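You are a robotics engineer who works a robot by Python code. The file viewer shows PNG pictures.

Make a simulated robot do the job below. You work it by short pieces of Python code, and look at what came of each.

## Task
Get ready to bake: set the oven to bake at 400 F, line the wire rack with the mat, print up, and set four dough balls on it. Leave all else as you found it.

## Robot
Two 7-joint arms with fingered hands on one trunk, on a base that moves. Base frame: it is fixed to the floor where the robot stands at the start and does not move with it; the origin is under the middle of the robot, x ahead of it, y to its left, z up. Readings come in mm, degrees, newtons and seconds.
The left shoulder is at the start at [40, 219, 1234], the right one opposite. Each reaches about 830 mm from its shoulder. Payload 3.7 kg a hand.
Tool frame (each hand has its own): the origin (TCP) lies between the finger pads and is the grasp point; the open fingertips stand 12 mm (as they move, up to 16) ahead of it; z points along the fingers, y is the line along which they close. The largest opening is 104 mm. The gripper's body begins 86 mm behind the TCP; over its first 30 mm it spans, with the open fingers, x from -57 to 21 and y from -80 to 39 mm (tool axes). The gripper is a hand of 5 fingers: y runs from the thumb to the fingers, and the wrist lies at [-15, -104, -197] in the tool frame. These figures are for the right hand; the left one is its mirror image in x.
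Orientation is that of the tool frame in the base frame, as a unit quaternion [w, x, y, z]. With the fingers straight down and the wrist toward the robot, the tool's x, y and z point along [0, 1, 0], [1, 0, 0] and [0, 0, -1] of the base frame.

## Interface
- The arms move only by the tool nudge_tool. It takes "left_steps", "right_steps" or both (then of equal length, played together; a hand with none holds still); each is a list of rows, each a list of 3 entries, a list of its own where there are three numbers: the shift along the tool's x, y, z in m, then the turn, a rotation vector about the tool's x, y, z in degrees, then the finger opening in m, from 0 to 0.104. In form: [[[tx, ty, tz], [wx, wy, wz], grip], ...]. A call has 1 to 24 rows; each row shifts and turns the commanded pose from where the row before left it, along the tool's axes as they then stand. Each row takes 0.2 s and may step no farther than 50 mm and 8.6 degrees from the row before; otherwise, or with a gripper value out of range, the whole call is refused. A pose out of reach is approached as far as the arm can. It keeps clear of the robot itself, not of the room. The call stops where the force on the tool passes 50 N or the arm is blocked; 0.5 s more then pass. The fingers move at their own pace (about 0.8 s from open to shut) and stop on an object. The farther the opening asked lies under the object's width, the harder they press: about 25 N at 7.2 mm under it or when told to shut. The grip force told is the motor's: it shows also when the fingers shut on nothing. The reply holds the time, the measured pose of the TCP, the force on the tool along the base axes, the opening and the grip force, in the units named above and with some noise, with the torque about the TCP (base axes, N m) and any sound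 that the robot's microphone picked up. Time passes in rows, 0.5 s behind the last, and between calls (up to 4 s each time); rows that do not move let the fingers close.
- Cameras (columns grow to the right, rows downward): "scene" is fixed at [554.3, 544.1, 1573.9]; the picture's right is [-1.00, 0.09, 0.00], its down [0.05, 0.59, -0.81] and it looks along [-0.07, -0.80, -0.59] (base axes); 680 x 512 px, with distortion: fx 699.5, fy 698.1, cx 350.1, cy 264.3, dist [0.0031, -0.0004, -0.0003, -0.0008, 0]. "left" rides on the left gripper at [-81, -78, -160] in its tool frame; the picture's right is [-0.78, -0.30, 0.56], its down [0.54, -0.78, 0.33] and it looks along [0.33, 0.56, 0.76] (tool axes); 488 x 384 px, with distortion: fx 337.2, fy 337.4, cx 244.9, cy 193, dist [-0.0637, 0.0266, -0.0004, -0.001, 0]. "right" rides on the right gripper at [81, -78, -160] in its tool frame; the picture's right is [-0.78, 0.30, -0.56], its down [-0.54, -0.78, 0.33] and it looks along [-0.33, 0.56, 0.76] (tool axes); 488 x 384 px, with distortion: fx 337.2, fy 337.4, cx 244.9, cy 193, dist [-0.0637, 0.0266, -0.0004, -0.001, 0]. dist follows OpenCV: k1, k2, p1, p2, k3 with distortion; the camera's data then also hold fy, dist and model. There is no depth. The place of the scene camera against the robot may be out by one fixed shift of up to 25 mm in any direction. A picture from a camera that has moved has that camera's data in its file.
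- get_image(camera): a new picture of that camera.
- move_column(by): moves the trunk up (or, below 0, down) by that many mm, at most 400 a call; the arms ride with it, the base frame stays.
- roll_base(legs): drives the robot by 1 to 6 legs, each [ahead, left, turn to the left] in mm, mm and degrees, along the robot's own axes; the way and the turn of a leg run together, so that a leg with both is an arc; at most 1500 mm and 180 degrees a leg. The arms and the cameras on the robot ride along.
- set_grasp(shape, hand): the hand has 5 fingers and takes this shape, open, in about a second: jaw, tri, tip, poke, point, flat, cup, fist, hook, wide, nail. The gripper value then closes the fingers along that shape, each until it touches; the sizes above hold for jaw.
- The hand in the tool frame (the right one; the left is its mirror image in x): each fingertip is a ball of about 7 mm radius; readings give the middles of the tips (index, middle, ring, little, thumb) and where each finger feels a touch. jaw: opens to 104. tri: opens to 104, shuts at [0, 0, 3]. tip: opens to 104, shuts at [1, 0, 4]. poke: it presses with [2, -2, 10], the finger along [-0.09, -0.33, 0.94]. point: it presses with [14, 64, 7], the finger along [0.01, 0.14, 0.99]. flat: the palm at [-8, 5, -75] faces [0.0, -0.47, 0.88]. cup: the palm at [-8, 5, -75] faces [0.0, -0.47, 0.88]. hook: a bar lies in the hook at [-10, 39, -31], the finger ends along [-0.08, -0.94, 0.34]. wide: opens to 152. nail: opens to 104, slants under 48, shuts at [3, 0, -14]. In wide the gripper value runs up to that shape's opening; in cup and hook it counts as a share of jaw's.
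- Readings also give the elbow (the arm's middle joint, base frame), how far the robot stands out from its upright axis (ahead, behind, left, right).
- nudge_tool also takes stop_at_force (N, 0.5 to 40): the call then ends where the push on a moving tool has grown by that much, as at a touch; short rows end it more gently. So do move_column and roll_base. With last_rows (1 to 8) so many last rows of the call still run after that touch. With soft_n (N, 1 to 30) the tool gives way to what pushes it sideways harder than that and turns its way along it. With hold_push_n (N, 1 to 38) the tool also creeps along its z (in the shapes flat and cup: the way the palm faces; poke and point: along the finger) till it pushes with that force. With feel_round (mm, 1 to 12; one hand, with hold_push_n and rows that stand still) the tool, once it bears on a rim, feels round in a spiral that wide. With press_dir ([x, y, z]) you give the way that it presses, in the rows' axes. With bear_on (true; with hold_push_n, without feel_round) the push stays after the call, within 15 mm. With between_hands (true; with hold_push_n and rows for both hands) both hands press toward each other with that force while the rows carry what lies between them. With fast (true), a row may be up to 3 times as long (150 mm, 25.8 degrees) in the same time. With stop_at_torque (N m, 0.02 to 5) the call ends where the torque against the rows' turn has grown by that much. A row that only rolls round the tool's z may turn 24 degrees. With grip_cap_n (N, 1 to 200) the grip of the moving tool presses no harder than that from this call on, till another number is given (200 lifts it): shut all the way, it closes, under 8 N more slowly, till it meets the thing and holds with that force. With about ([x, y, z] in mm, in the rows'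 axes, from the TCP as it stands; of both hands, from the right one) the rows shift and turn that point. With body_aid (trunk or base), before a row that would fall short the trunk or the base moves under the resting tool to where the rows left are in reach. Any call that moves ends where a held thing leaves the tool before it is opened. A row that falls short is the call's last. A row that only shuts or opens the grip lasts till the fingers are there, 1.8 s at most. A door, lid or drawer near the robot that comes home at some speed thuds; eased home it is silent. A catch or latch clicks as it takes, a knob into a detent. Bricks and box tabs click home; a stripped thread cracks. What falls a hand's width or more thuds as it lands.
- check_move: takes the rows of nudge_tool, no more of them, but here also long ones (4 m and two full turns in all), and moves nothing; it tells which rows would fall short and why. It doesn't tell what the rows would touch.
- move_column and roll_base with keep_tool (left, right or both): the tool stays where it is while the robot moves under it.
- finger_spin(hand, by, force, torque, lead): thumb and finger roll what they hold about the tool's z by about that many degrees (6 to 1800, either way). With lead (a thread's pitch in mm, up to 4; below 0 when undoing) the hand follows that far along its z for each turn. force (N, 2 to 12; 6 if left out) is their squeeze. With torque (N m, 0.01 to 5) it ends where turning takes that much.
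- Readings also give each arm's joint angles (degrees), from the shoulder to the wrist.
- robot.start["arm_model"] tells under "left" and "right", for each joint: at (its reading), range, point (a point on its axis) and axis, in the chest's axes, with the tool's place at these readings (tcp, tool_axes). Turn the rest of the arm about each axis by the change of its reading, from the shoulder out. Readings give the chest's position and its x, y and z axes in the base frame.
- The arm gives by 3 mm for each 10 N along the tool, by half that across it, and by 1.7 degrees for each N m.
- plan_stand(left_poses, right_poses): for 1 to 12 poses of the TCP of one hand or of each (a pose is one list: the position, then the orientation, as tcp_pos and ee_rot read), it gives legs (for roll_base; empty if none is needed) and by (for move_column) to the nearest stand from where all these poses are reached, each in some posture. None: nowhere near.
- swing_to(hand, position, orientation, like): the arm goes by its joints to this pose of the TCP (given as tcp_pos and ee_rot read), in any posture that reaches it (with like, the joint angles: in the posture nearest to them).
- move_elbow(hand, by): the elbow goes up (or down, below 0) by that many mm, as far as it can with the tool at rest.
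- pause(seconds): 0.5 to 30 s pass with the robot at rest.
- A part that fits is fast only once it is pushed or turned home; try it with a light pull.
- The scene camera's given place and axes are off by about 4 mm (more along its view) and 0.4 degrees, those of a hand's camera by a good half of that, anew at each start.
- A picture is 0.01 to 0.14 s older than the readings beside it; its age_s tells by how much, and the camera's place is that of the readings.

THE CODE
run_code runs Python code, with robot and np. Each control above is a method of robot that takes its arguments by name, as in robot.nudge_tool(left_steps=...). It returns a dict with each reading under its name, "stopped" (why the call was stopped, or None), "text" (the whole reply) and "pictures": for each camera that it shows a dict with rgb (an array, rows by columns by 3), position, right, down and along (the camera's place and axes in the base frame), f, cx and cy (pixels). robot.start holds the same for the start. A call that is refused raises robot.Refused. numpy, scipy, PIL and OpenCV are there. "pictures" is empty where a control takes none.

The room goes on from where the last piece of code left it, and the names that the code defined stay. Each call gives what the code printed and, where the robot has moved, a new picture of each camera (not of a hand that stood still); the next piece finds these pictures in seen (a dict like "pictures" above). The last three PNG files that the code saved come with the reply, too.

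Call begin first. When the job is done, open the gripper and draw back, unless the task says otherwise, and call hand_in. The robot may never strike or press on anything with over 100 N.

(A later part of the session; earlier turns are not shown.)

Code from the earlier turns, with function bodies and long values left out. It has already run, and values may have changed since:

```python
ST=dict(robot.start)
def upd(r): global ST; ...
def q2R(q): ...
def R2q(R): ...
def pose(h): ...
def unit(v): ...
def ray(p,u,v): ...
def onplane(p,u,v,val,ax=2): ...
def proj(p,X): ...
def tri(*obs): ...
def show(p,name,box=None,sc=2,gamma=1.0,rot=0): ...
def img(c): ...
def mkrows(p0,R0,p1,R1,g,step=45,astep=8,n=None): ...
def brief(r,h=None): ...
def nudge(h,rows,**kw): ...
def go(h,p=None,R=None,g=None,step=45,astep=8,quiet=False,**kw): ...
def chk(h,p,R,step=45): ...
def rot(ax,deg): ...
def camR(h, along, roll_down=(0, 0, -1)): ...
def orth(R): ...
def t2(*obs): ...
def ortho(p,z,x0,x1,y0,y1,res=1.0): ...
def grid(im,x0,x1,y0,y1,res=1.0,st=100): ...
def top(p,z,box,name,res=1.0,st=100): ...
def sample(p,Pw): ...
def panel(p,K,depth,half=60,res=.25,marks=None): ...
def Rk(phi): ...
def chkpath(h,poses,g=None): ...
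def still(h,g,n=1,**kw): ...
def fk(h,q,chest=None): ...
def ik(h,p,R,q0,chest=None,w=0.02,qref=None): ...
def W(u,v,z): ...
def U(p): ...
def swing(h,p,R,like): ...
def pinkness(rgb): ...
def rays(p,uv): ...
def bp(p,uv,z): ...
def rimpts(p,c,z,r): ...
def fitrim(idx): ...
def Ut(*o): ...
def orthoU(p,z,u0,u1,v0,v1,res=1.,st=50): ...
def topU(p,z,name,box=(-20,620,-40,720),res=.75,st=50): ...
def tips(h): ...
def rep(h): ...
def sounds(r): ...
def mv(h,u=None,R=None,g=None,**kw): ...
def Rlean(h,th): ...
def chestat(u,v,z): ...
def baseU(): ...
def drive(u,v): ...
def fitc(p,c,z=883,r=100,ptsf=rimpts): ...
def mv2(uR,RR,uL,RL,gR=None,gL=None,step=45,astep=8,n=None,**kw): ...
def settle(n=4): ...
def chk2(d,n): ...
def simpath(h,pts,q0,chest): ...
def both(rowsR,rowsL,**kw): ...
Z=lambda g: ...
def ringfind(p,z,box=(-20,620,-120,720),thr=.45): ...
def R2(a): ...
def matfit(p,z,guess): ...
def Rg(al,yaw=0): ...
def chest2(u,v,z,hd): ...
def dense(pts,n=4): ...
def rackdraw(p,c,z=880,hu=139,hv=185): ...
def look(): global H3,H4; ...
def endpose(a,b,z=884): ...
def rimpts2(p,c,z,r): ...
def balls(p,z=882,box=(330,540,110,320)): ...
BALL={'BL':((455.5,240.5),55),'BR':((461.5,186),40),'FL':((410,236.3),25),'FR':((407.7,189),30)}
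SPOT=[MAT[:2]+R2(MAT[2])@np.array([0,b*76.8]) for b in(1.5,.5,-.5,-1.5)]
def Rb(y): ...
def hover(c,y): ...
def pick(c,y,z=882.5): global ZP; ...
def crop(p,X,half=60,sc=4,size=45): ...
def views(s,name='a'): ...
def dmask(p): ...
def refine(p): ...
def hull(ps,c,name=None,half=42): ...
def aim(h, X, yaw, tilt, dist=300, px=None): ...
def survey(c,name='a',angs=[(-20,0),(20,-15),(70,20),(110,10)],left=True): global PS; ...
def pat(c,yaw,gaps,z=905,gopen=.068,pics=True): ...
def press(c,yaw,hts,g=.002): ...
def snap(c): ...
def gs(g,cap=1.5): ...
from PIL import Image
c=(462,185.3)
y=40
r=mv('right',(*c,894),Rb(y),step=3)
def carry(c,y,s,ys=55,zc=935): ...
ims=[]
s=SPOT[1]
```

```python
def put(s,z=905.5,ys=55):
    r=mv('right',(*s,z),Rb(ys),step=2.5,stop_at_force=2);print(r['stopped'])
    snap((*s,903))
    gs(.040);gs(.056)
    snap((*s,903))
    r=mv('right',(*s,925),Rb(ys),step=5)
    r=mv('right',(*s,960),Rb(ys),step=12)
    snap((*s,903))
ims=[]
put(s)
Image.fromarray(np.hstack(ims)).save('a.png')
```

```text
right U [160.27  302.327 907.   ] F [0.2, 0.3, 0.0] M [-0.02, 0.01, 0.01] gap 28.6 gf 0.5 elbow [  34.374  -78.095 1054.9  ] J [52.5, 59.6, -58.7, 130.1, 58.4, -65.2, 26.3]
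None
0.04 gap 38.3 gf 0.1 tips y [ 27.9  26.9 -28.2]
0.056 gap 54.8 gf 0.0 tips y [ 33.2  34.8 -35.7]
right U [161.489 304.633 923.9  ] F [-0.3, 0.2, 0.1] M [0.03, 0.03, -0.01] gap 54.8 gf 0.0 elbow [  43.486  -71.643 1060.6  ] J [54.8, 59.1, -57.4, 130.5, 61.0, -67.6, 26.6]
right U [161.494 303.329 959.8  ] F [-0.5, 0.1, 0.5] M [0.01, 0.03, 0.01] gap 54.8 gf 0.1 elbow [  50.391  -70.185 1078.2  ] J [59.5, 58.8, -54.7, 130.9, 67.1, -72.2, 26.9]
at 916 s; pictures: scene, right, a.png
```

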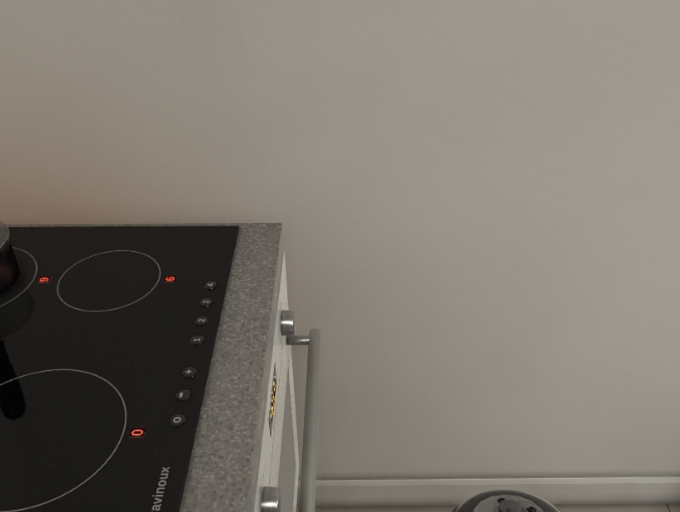

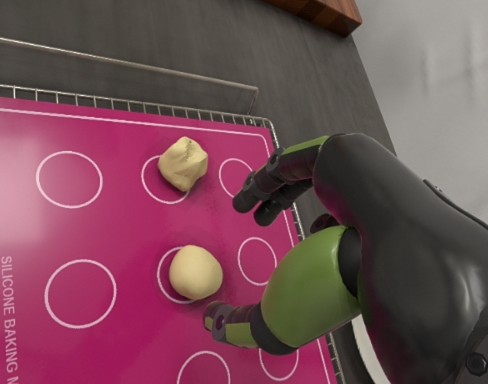

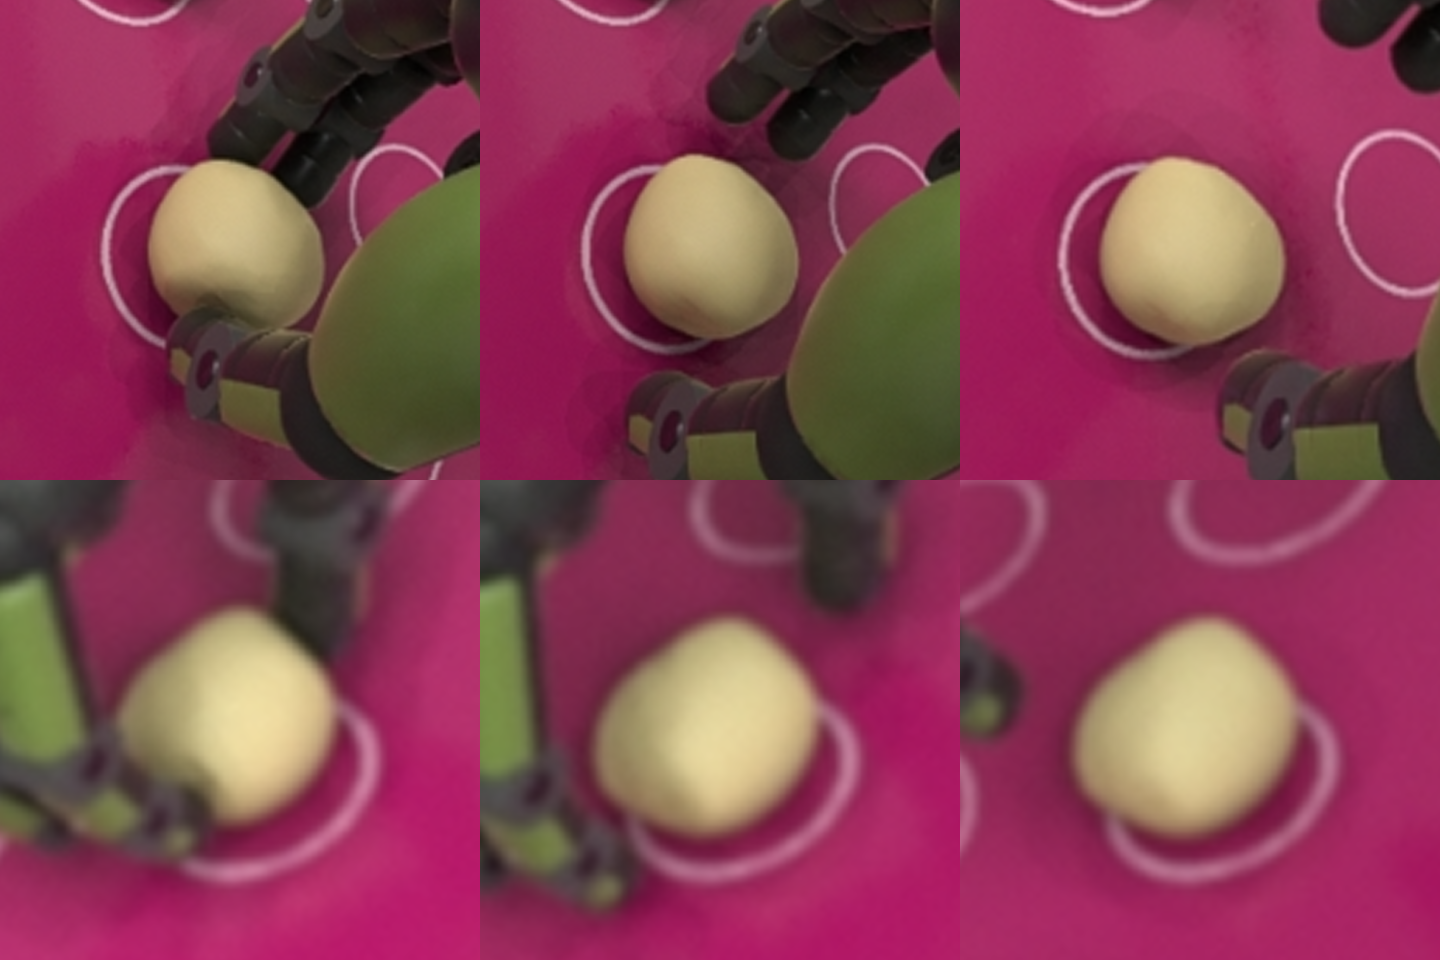

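```python
c,y=BALL['FL']
hover(c,y)
```

```text
right U [408.297 233.397 960.2  ] F [1.1, -0.5, -0.4] M [-0.04, -0.01, 0.0] gap 52.1 gf 0.0 elbow [  92.856  -10.687 1081.   ] J [68.7, 46.0, -55.2, 81.7, 59.7, -69.4, 19.5]
right U [410.963 236.42  920.4  ] F [0.4, 0.2, 0.3] M [-0.02, -0.02, 0.0] gap 52.1 gf 0.0 elbow [  92.415   -5.205 1066.6  ] J [65.2, 44.8, -56.1, 80.0, 57.5, -65.8, 19.6]
right U [409.256 237.688 917.   ] F [-0.2, 0.5, 0.0] M [-0.06, 0.0, 0.0] gap 52.1 gf 0.1 elbow [  92.766   -4.575 1062.2  ] J [64.3, 45.1, -56.0, 80.4, 57.4, -64.7, 19.4]
[[436.234 258.911 913.648]
 [444.235 243.999 913.032]
 [379.272 223.253 913.565]]
at 923 s; pictures: scene, right, a.png
```

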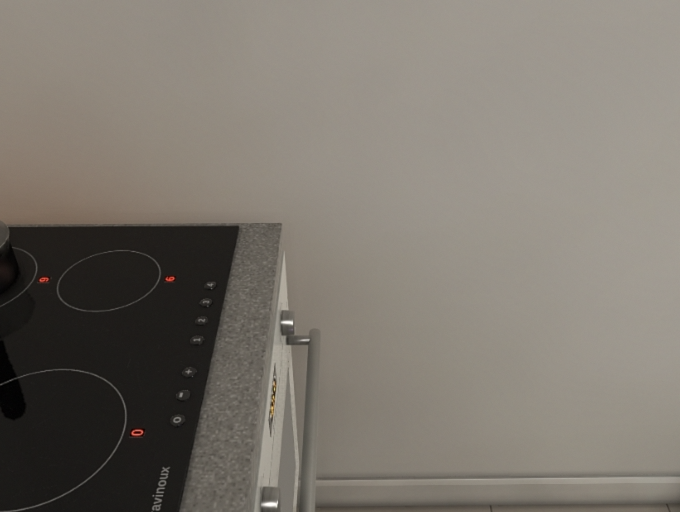

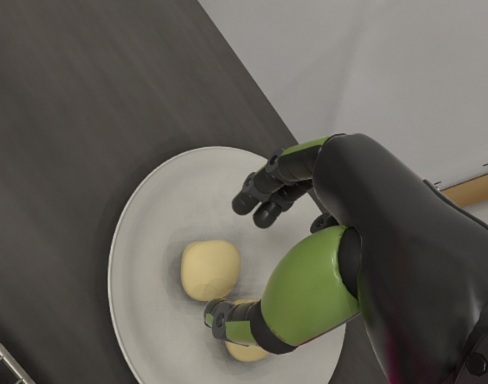

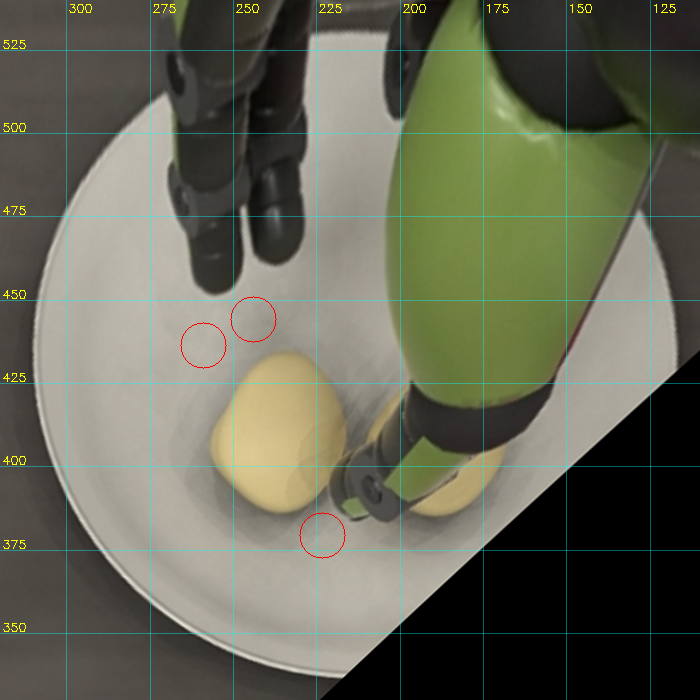

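```python
def down(c,y,z=883.5):
    r=mv('right',(*c,900),Rb(y),step=5,stop_at_force=2);print(r['stopped'])
    if r['stopped']: return False
    r=mv('right',(*c,z),Rb(y),step=3,stop_at_force=2);print(r['stopped'])
    if r['stopped']: return False
    settle(2);rep('right');return True
ims=[]
if down(c,y,883):
    gs(.044);snap((*c,882))
    gs(.039);snap((*c,882))
    gs(.035);snap((*c,882))
Image.fromarray(np.hstack(ims)).save('a.png')
```

```text
right U [410.022 235.642 900.5  ] F [0.1, 0.4, 0.5] M [0.03, 0.0, -0.02] gap 52.1 gf 0.1 elbow [  88.307  -10.251 1054.4  ] J [62.6, 45.1, -56.2, 80.0, 56.6, -62.9, 19.4]
None
right U [409.177 236.176 882.   ] F [0.1, 0.2, 0.2] M [-0.01, 0.01, -0.02] gap 52.1 gf 0.1 elbow [  87.534   -4.394 1048.3  ] J [61.1, 44.4, -56.5, 78.9, 55.7, -61.4, 19.6]
None
right U [409.368 236.292 882.45 ] F [0.6, 0.55, -0.1] M [0.02, 0.0, 0.02] gap 52.1 gf 0.1 elbow [  87.534   -4.394 1048.3  ] J [61.1, 44.4, -56.5, 78.9, 55.8, -61.4, 19.6]
0.044 gap 43.7 gf 0.1 tips y [ 29.6  28.9 -30.4]
0.039 gap 38.8 gf 0.0 tips y [ 26.9  26.7 -29.2]
0.035 gap 34.1 gf 0.0 tips y [ 24.7  24.2 -25.3]
at 930 s; pictures: scene, right, a.png
```

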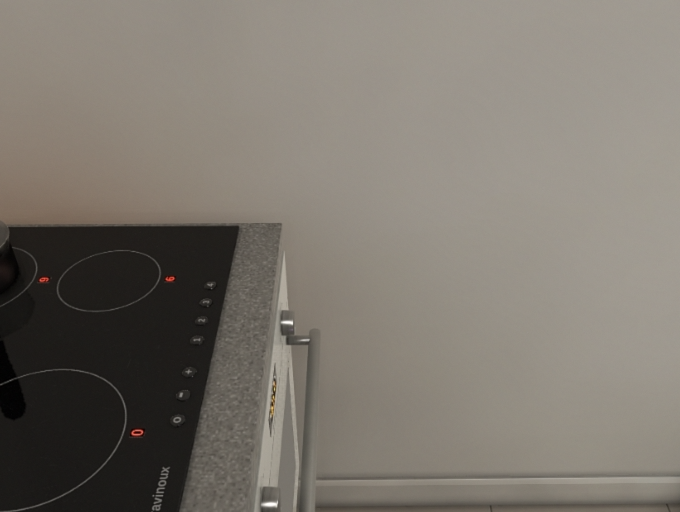

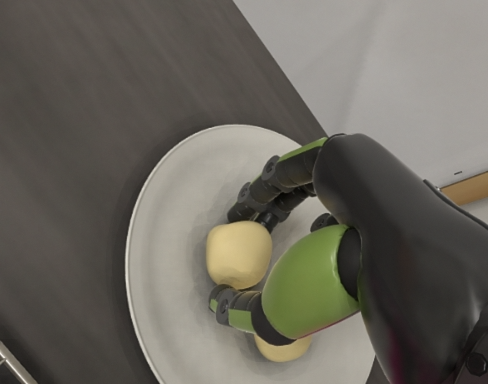

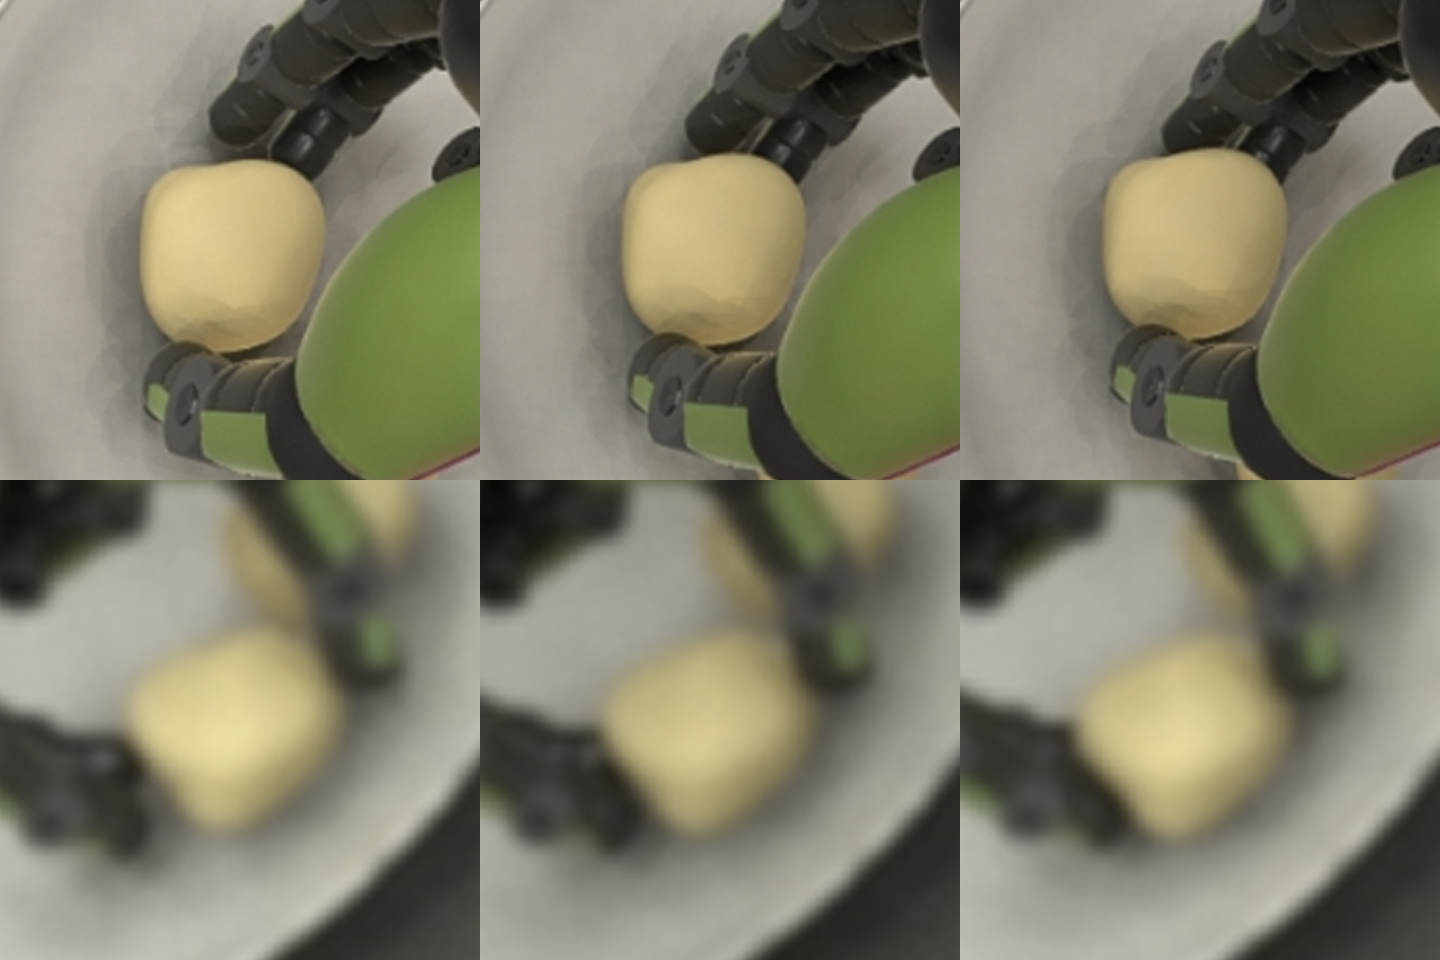

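```python
ims=[]
gs(.0315);snap((*c,882))
r=mv('right',(*c,893),Rb(y),step=3);print(r['stopped'])
snap((*c,892))
Image.fromarray(np.hstack(ims)).save('a.png')
```

```text
0.0315 gap 32.3 gf 1.2 tips y [ 21.4  22.1 -22.9]
right U [410.545 235.383 892.7  ] F [-0.4, 0.3, -0.6] M [0.01, 0.04, 0.0] gap 32.1 gf 1.4 elbow [  86.585   -2.564 1052.6  ] J [62.0, 44.4, -56.3, 79.3, 55.7, -62.6, 19.7]
None
at 932 s; pictures: scene, right, a.png
```

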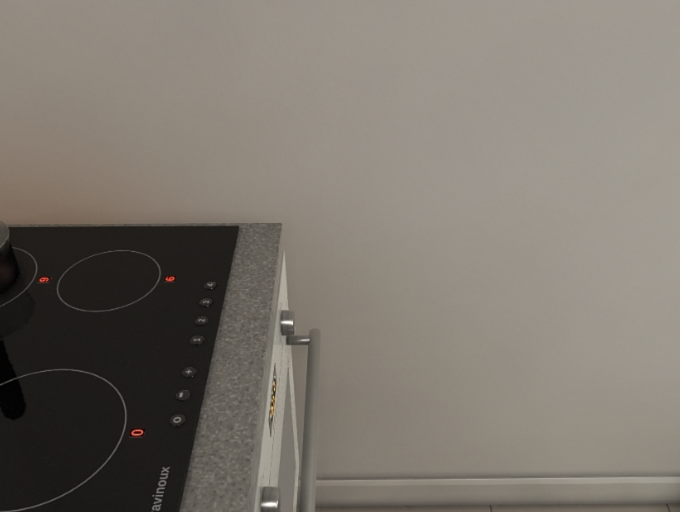

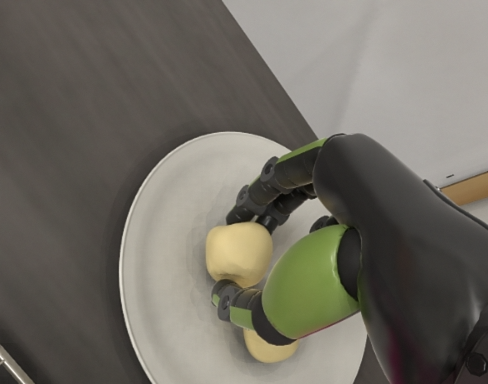

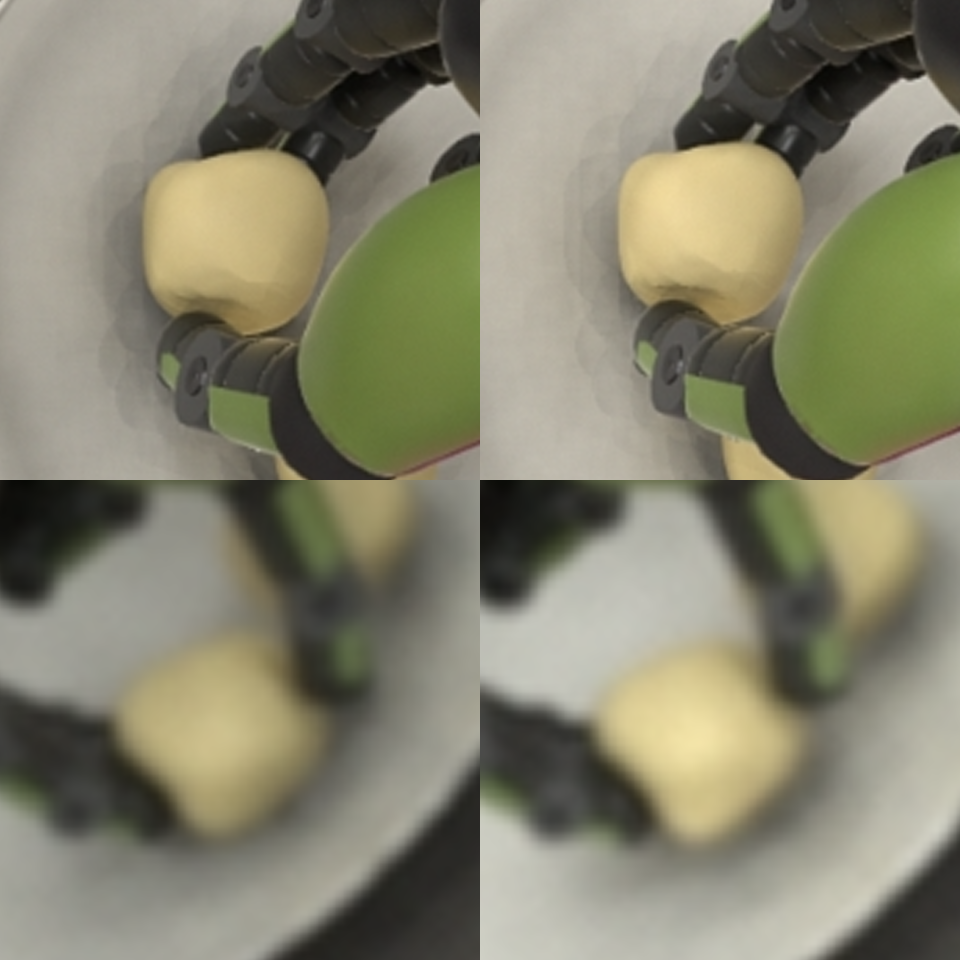

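```python
ims=[]
s=SPOT[2]
ok=carry(c,y,s);print(ok)
if ok and ST['right_grasp_force']>=0.0:
    snap((*s,910))
Image.fromarray(np.hstack(ims)).save('a.png')
```

```text
right U [411.441 237.964 936.4  ] F [-0.1, 0.3, 0.1] M [-0.01, -0.02, -0.01] gap 32.1 gf 1.3 elbow [  96.362   -4.386 1075.2  ] J [66.5, 45.0, -56.2, 80.7, 58.0, -67.2, 19.9]
right U [159.775 224.938 933.5  ] F [0.1, -0.3, -0.8] M [0.0, -0.02, 0.01] gap 32.0 gf 1.2 elbow [ -23.483 -135.821 1111.8  ] J [48.3, 77.0, -50.8, 132.1, 74.0, -57.1, 13.8]
right U [163.426 226.938 915.   ] F [-0.1, 0.0, -0.3] M [0.0, -0.04, 0.01] gap 32.0 gf 1.2 elbow [ -21.81  -131.673 1103.2  ] J [46.2, 75.9, -52.2, 130.8, 71.1, -55.2, 13.7]
True
at 939 s; pictures: scene, right, a.png
```

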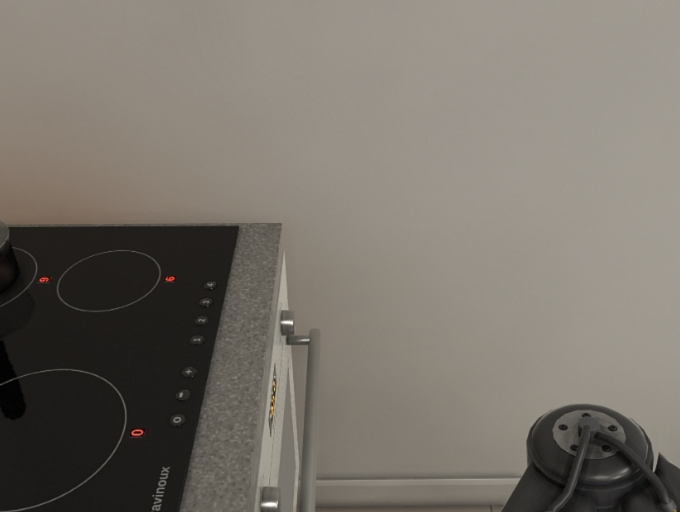

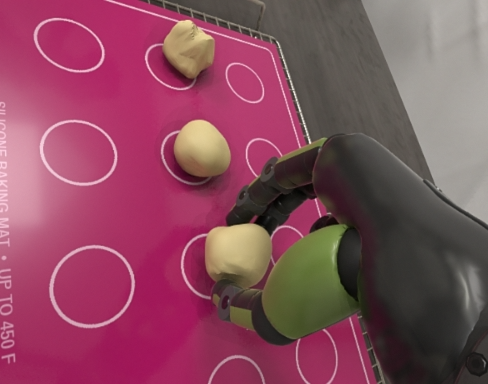

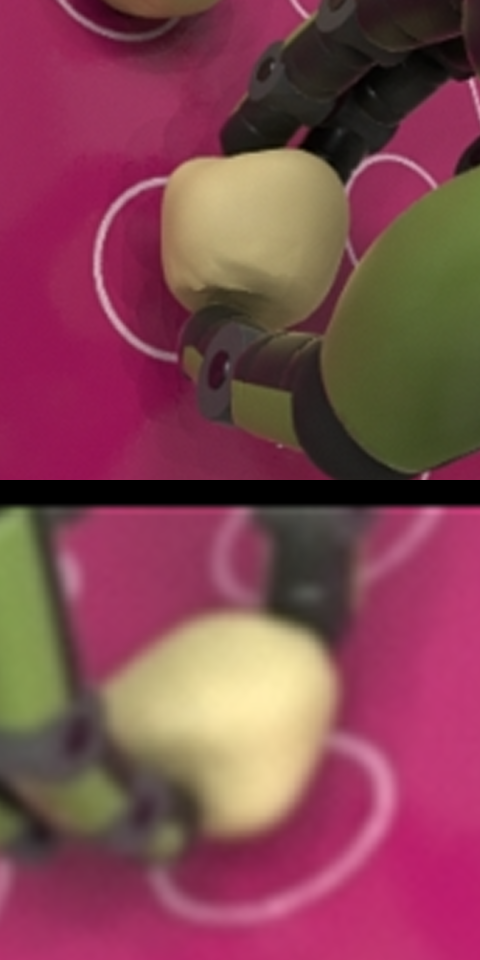

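```python
ims=[]
put(s,903.5)
Image.fromarray(np.hstack(ims)).save('a.png')
```

```text
right U [162.717 225.777 903.7  ] F [0.1, 0.4, 0.1] M [-0.04, 0.02, 0.01] gap 32.0 gf 0.9 elbow [ -20.6   -135.489 1099.5  ] J [44.7, 75.6, -53.0, 131.1, 67.9, -54.3, 15.1]
None
0.04 gap 40.3 gf 0.0 tips y [ 27.   26.9 -27.9]
0.056 gap 54.3 gf 0.0 tips y [ 34.2  35.1 -36.2]
right U [162.23  226.841 924.5  ] F [-0.7, 0.7, -0.6] M [-0.03, 0.04, -0.02] gap 54.3 gf 0.1 elbow [ -20.068 -132.135 1103.3  ] J [46.9, 76.2, -51.2, 131.9, 71.4, -56.4, 15.0]
right U [161.285 227.367 958.2  ] F [-0.7, 0.6, -0.6] M [0.03, 0.03, -0.04] gap 54.5 gf 0.0 elbow [ -16.618 -133.864 1114.   ] J [57.1, 76.7, -53.2, 132.2, 78.7, -61.5, 14.8]
at 945 s; pictures: scene, right, a.png
```

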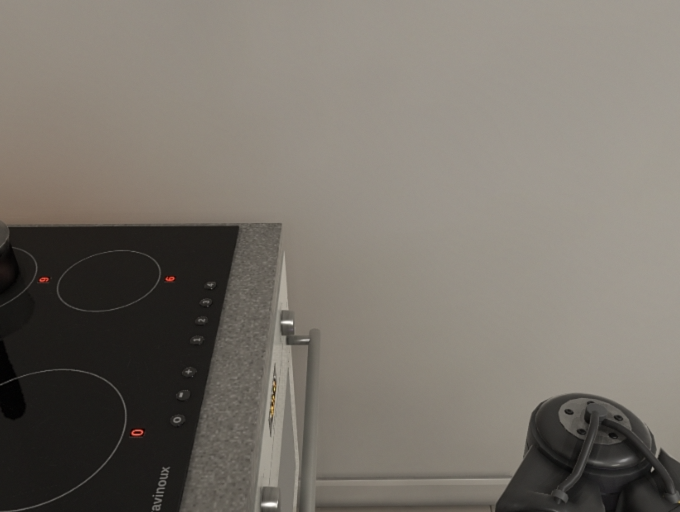

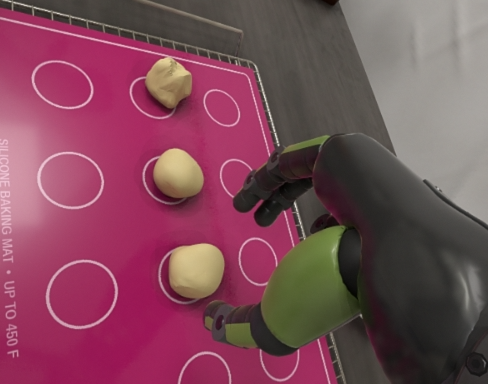

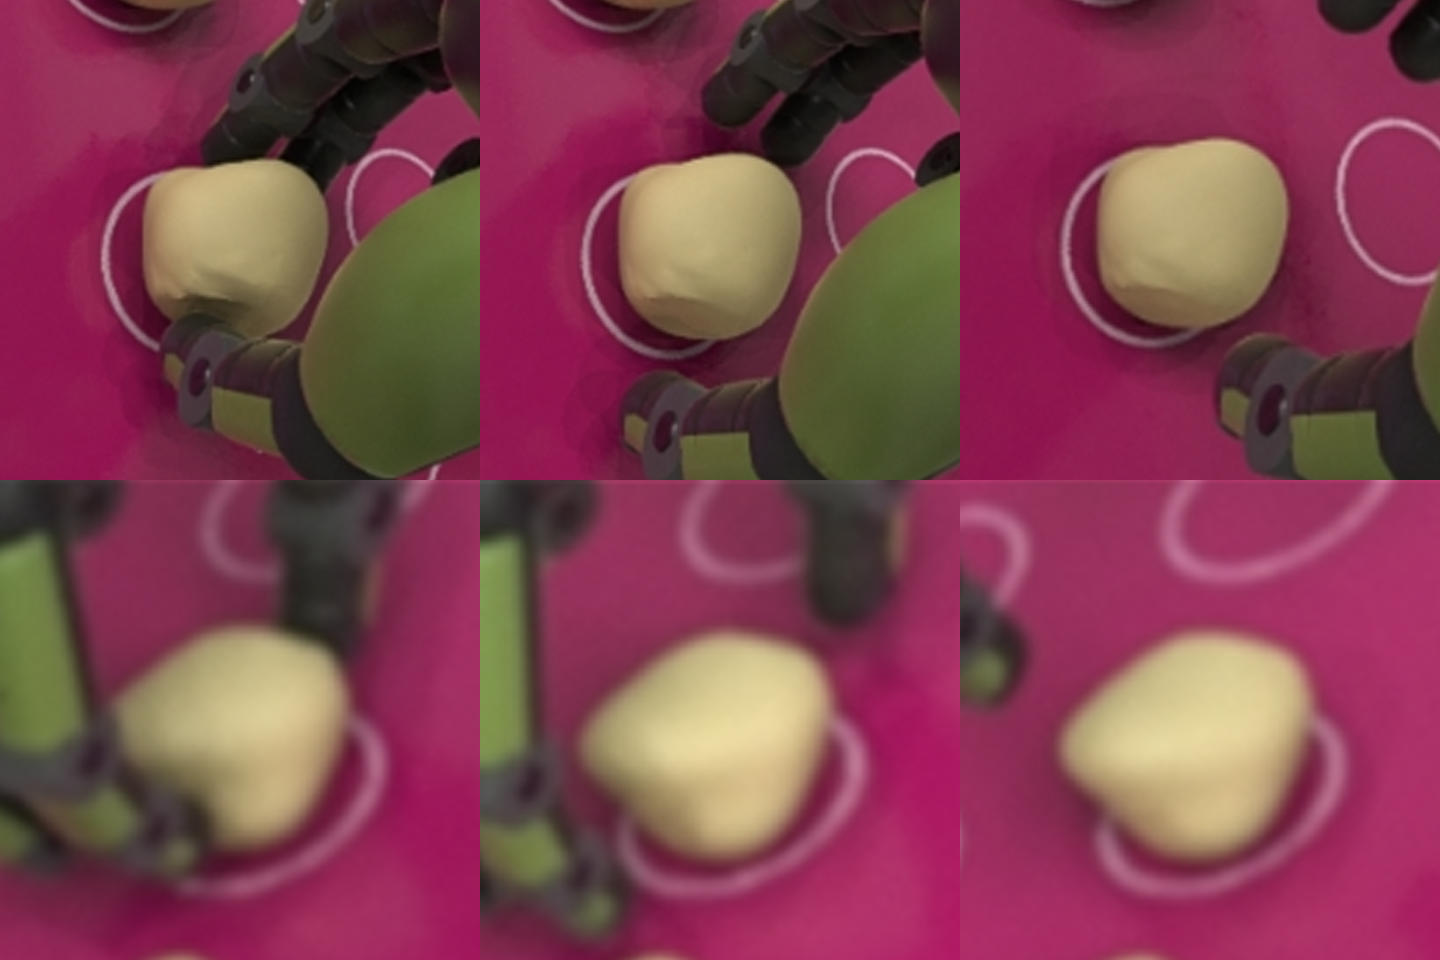

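```python
c,y=BALL['FR']
hover(c,y)
```

```text
right U [408.377 188.759 961.7  ] F [0.0, -0.1, 0.1] M [0.04, -0.04, 0.0] gap 52.2 gf 0.1 elbow [  80.06   -33.688 1083.4  ] J [67.7, 51.3, -53.2, 80.0, 68.0, -67.8, 7.4]
right U [406.424 188.101 921.1  ] F [-0.3, -0.2, 0.3] M [-0.01, 0.02, -0.01] gap 52.2 gf 0.1 elbow [  76.241  -36.102 1068.6  ] J [63.4, 51.2, -53.8, 79.8, 66.1, -63.4, 7.4]
right U [408.094 188.536 914.2  ] F [-0.4, 0.4, 0.5] M [-0.01, 0.01, 0.0] gap 52.2 gf 0.1 elbow [  75.957  -33.817 1064.8  ] J [62.9, 50.8, -54.0, 79.3, 65.8, -62.7, 7.2]
[[432.76  212.656 911.285]
 [441.706 196.574 911.238]
 [378.716 171.267 910.88 ]]
at 951 s; pictures: scene, right, a.png
```

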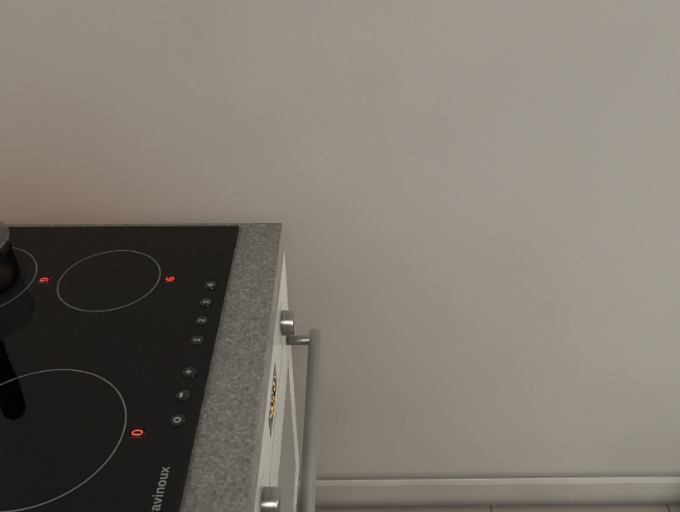

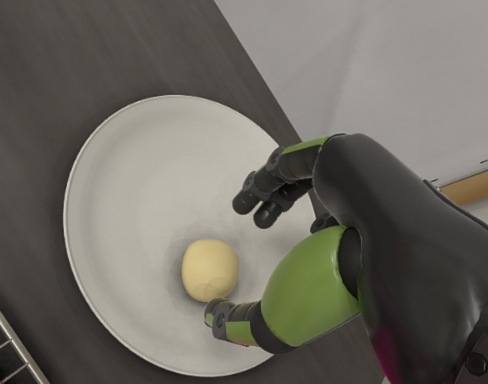

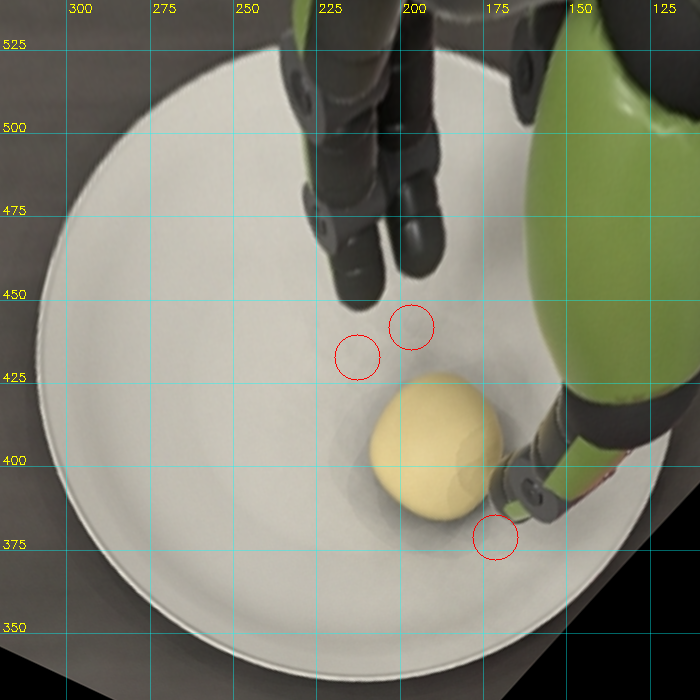

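```python
c=(406.8,188.8)
ims=[]
if down(c,y,883.5):
    gs(.044);snap((*c,882))
    gs(.039);snap((*c,882))
    gs(.035);snap((*c,882))
Image.fromarray(np.hstack(ims)).save('a.png')
```

```text
right U [408.636 189.282 901.3  ] F [0.6, 0.2, -0.1] M [0.01, 0.01, 0.03] gap 52.2 gf 0.0 elbow [  74.884  -34.205 1065.   ] J [61.3, 50.9, -54.9, 78.9, 65.9, -60.0, 7.3]
None
right U [406.479 189.911 882.8  ] F [0.6, -0.3, 1.4] M [0.0, 0.08, -0.04] gap 52.2 gf 0.0 elbow [  71.81   -34.653 1060.8  ] J [59.3, 50.8, -55.2, 79.0, 64.6, -57.9, 7.6]
   right_touch: [-, -, -, -, [3.9, -38.2, 12.1]]
None
right U [406.479 189.911 882.8  ] F [-0.3, 0.15, 0.75] M [-0.01, 0.03, -0.01] gap 52.2 gf 0.0 elbow [  70.934  -36.228 1056.5  ] J [59.3, 50.8, -55.2, 78.9, 64.7, -57.9, 7.5]
0.044 gap 44.9 gf 0.1 tips y [ 30.1  29.9 -30.1]
0.039 gap 39.5 gf 0.0 tips y [ 26.2  27.3 -26. ]
0.035 gap 33.1 gf 0.8 tips y [ 21.9  24.3 -25. ]
at 960 s; pictures: scene, right, a.png
```

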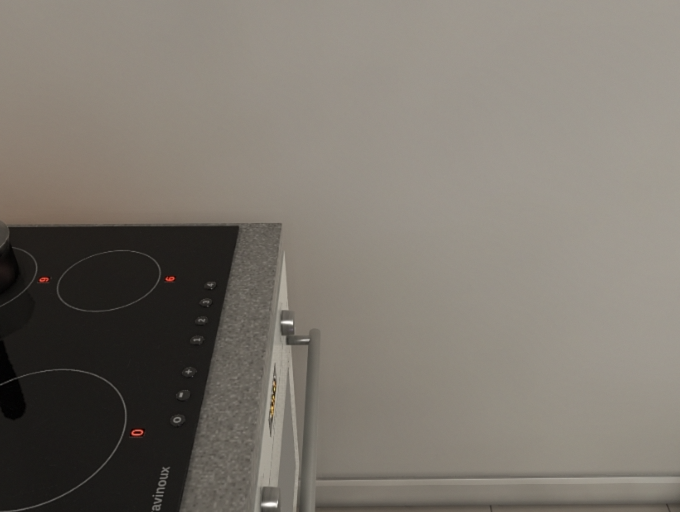

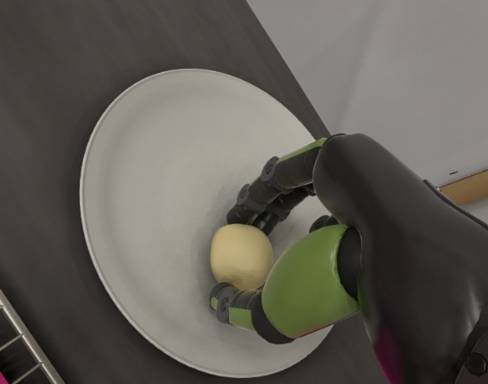

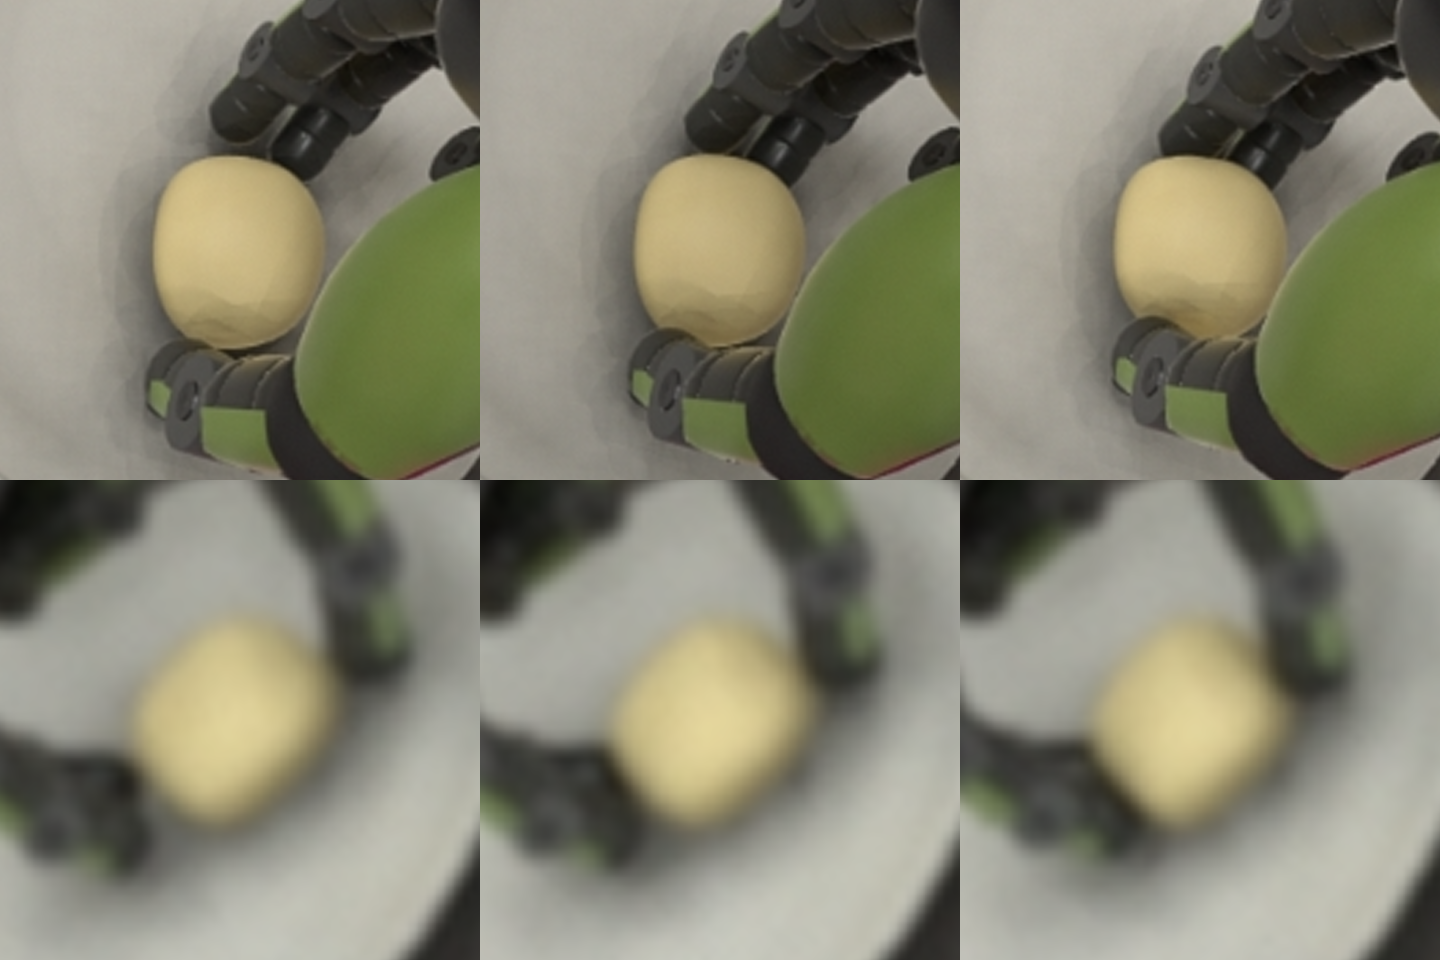

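```python
ims=[]
gs(.0318);snap((*c,882))
r=mv('right',(*c,893),Rb(y),step=3);print(r['stopped'])
snap((*c,892))
Image.fromarray(np.hstack(ims)).save('a.png')
```

```text
0.0318 gap 31.2 gf 0.0 tips y [ 22.9  23.2 -22.8]
right U [405.853 188.958 892.8  ] F [-0.7, 0.0, 0.4] M [-0.02, 0.01, 0.02] gap 32.4 gf 0.1 elbow [  70.791  -36.942 1060.2  ] J [60.1, 51.2, -54.8, 79.6, 65.0, -59.2, 7.7]
None
at 962 s; pictures: scene, right, a.png
```

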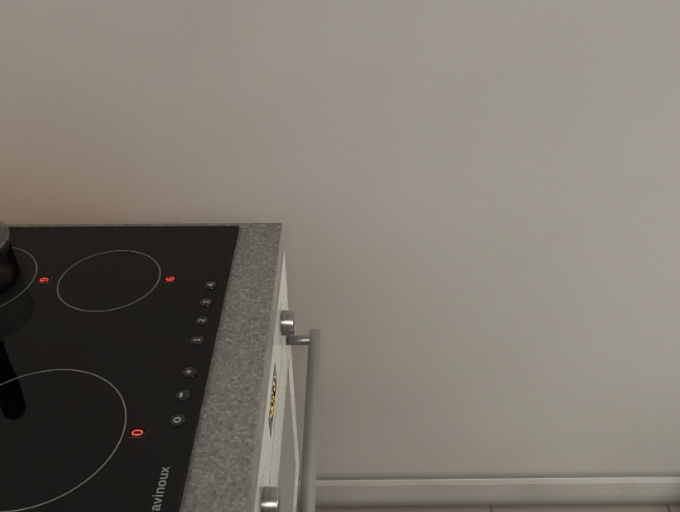

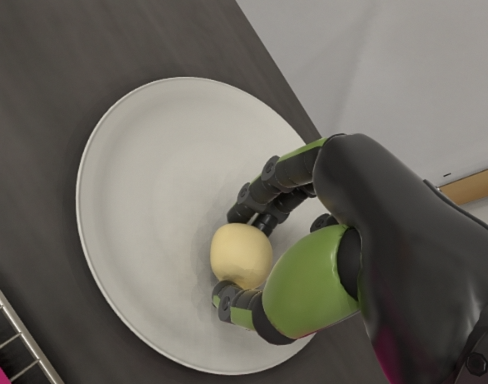

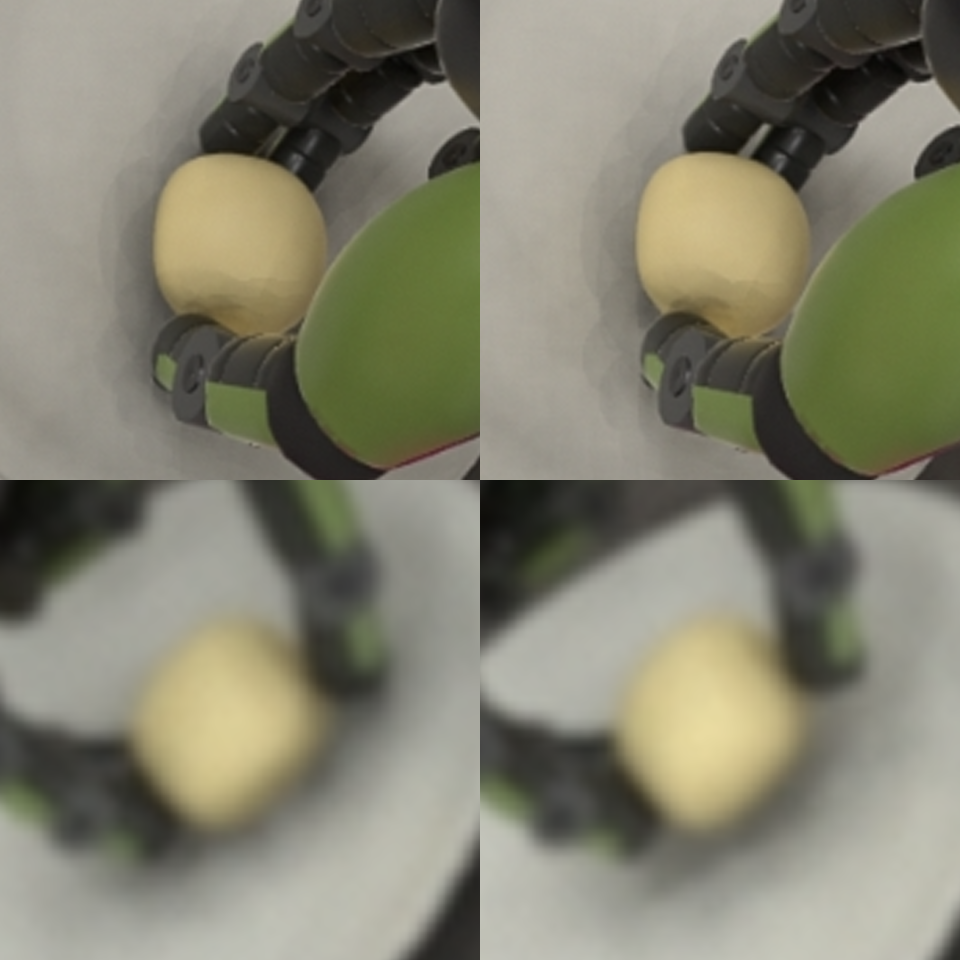

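```python
ims=[]
r=mv('right',(*c,903),Rb(y),step=5);snap((*c,902))
for i in range(2):
    r=robot.pause(seconds=1.0);print(r['right_finger_gap'],r['right_grasp_force'],r.get('right_touch'))
snap((*c,902))
Image.fromarray(np.hstack(ims)).save('a.png')
```

```text
right U [405.435 187.921 903.4  ] F [0.7, -0.4, -0.5] M [0.0, -0.03, 0.01] gap 32.0 gf 0.0 elbow [  74.53   -36.039 1066.7  ] J [61.2, 51.2, -54.4, 79.6, 65.4, -60.5, 7.6]
32.1 0.0 None
31.3 0.1 None
at 965 s; pictures: scene, right, a.png
```

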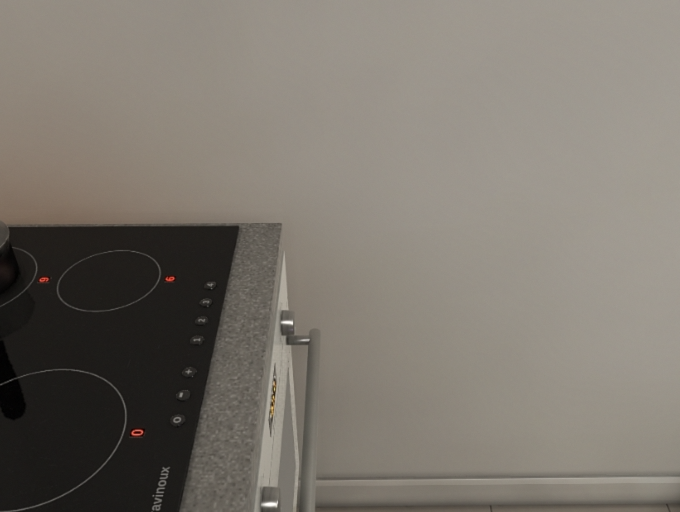

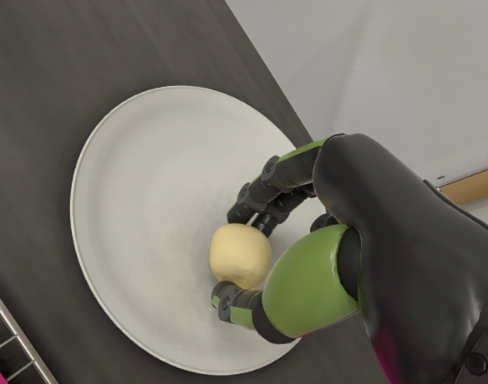

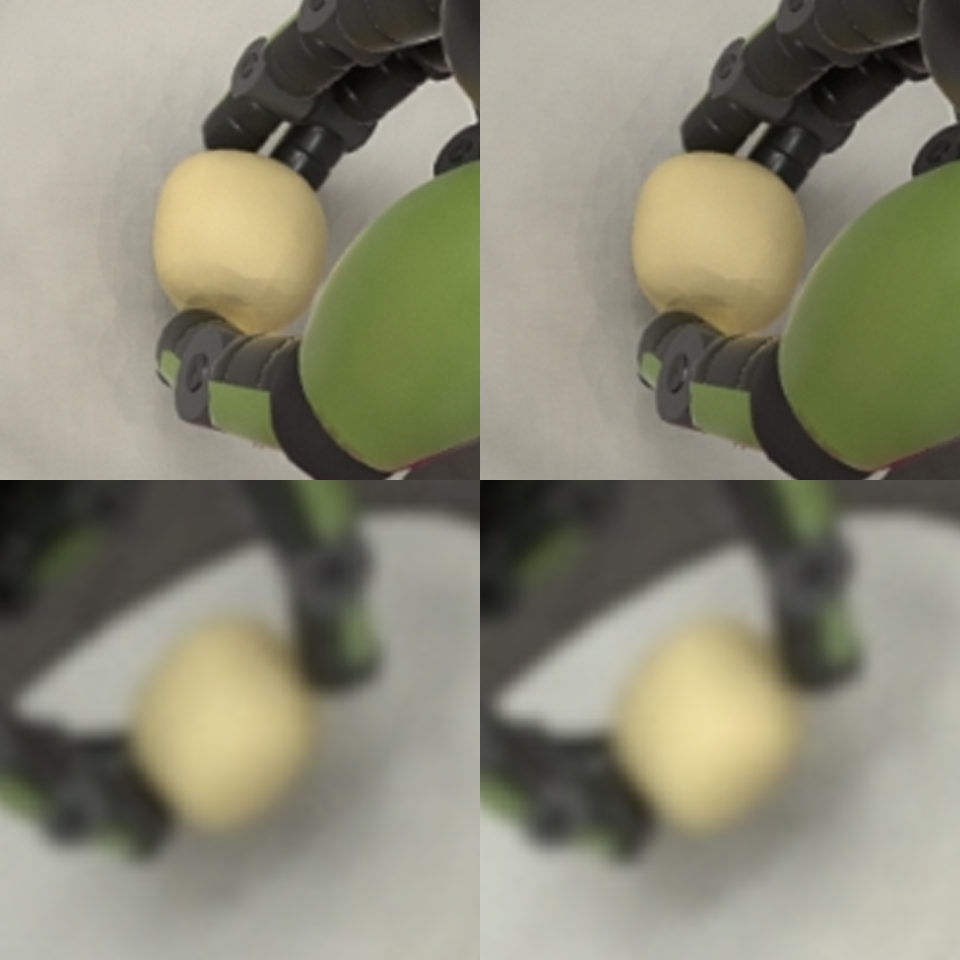

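```python
ims=[]
s=SPOT[3];ys=50
r=mv('right',(*c,925),Rb(y),step=6);print(r['stopped'])
mid=(290,168)
r=mv('right',(*mid,925),Rb(40),step=9);print(r['stopped'])
snap((*mid,922))
if not r['stopped']:
    r=mv('right',(*s,922),Rb(ys),step=9);print(r['stopped'])
    r=mv('right',(*s,914),Rb(ys),step=4);print(r['stopped'])
    snap((*s,910))
Image.fromarray(np.hstack(ims)).save('a.png')
```

```text
right U [408.673 187.579 924.   ] F [0.3, 0.0, -0.6] M [0.01, 0.01, 0.0] gap 32.6 gf 0.1 elbow [  79.138  -33.461 1068.5  ] J [63.6, 50.8, -53.8, 79.1, 66.5, -63.7, 7.0]
None
right U [289.617 169.774 926.   ] F [0.3, 0.4, -1.5] M [0.0, -0.03, -0.01] gap 32.6 gf 0.0 elbow [   2.926 -112.427 1092.   ] J [51.9, 70.2, -50.2, 107.8, 73.4, -59.0, 9.2]
None
right U [163.753 149.314 921.3  ] F [-0.4, -0.4, 0.9] M [0.01, 0.03, 0.0] gap 32.6 gf 0.0 elbow [ -79.316 -162.585 1163.7  ] J [41.7, 93.5, -51.8, 130.4, 82.5, -42.8, 4.7]
None
right U [163.074 150.262 914.8  ] F [-0.4, -0.7, -0.2] M [-0.03, 0.0, 0.0] gap 32.6 gf 0.1 elbow [ -81.925 -160.086 1165.4  ] J [41.1, 93.0, -52.4, 130.2, 81.2, -42.0, 5.1]
None
at 974 s; pictures: scene, right, a.png
```

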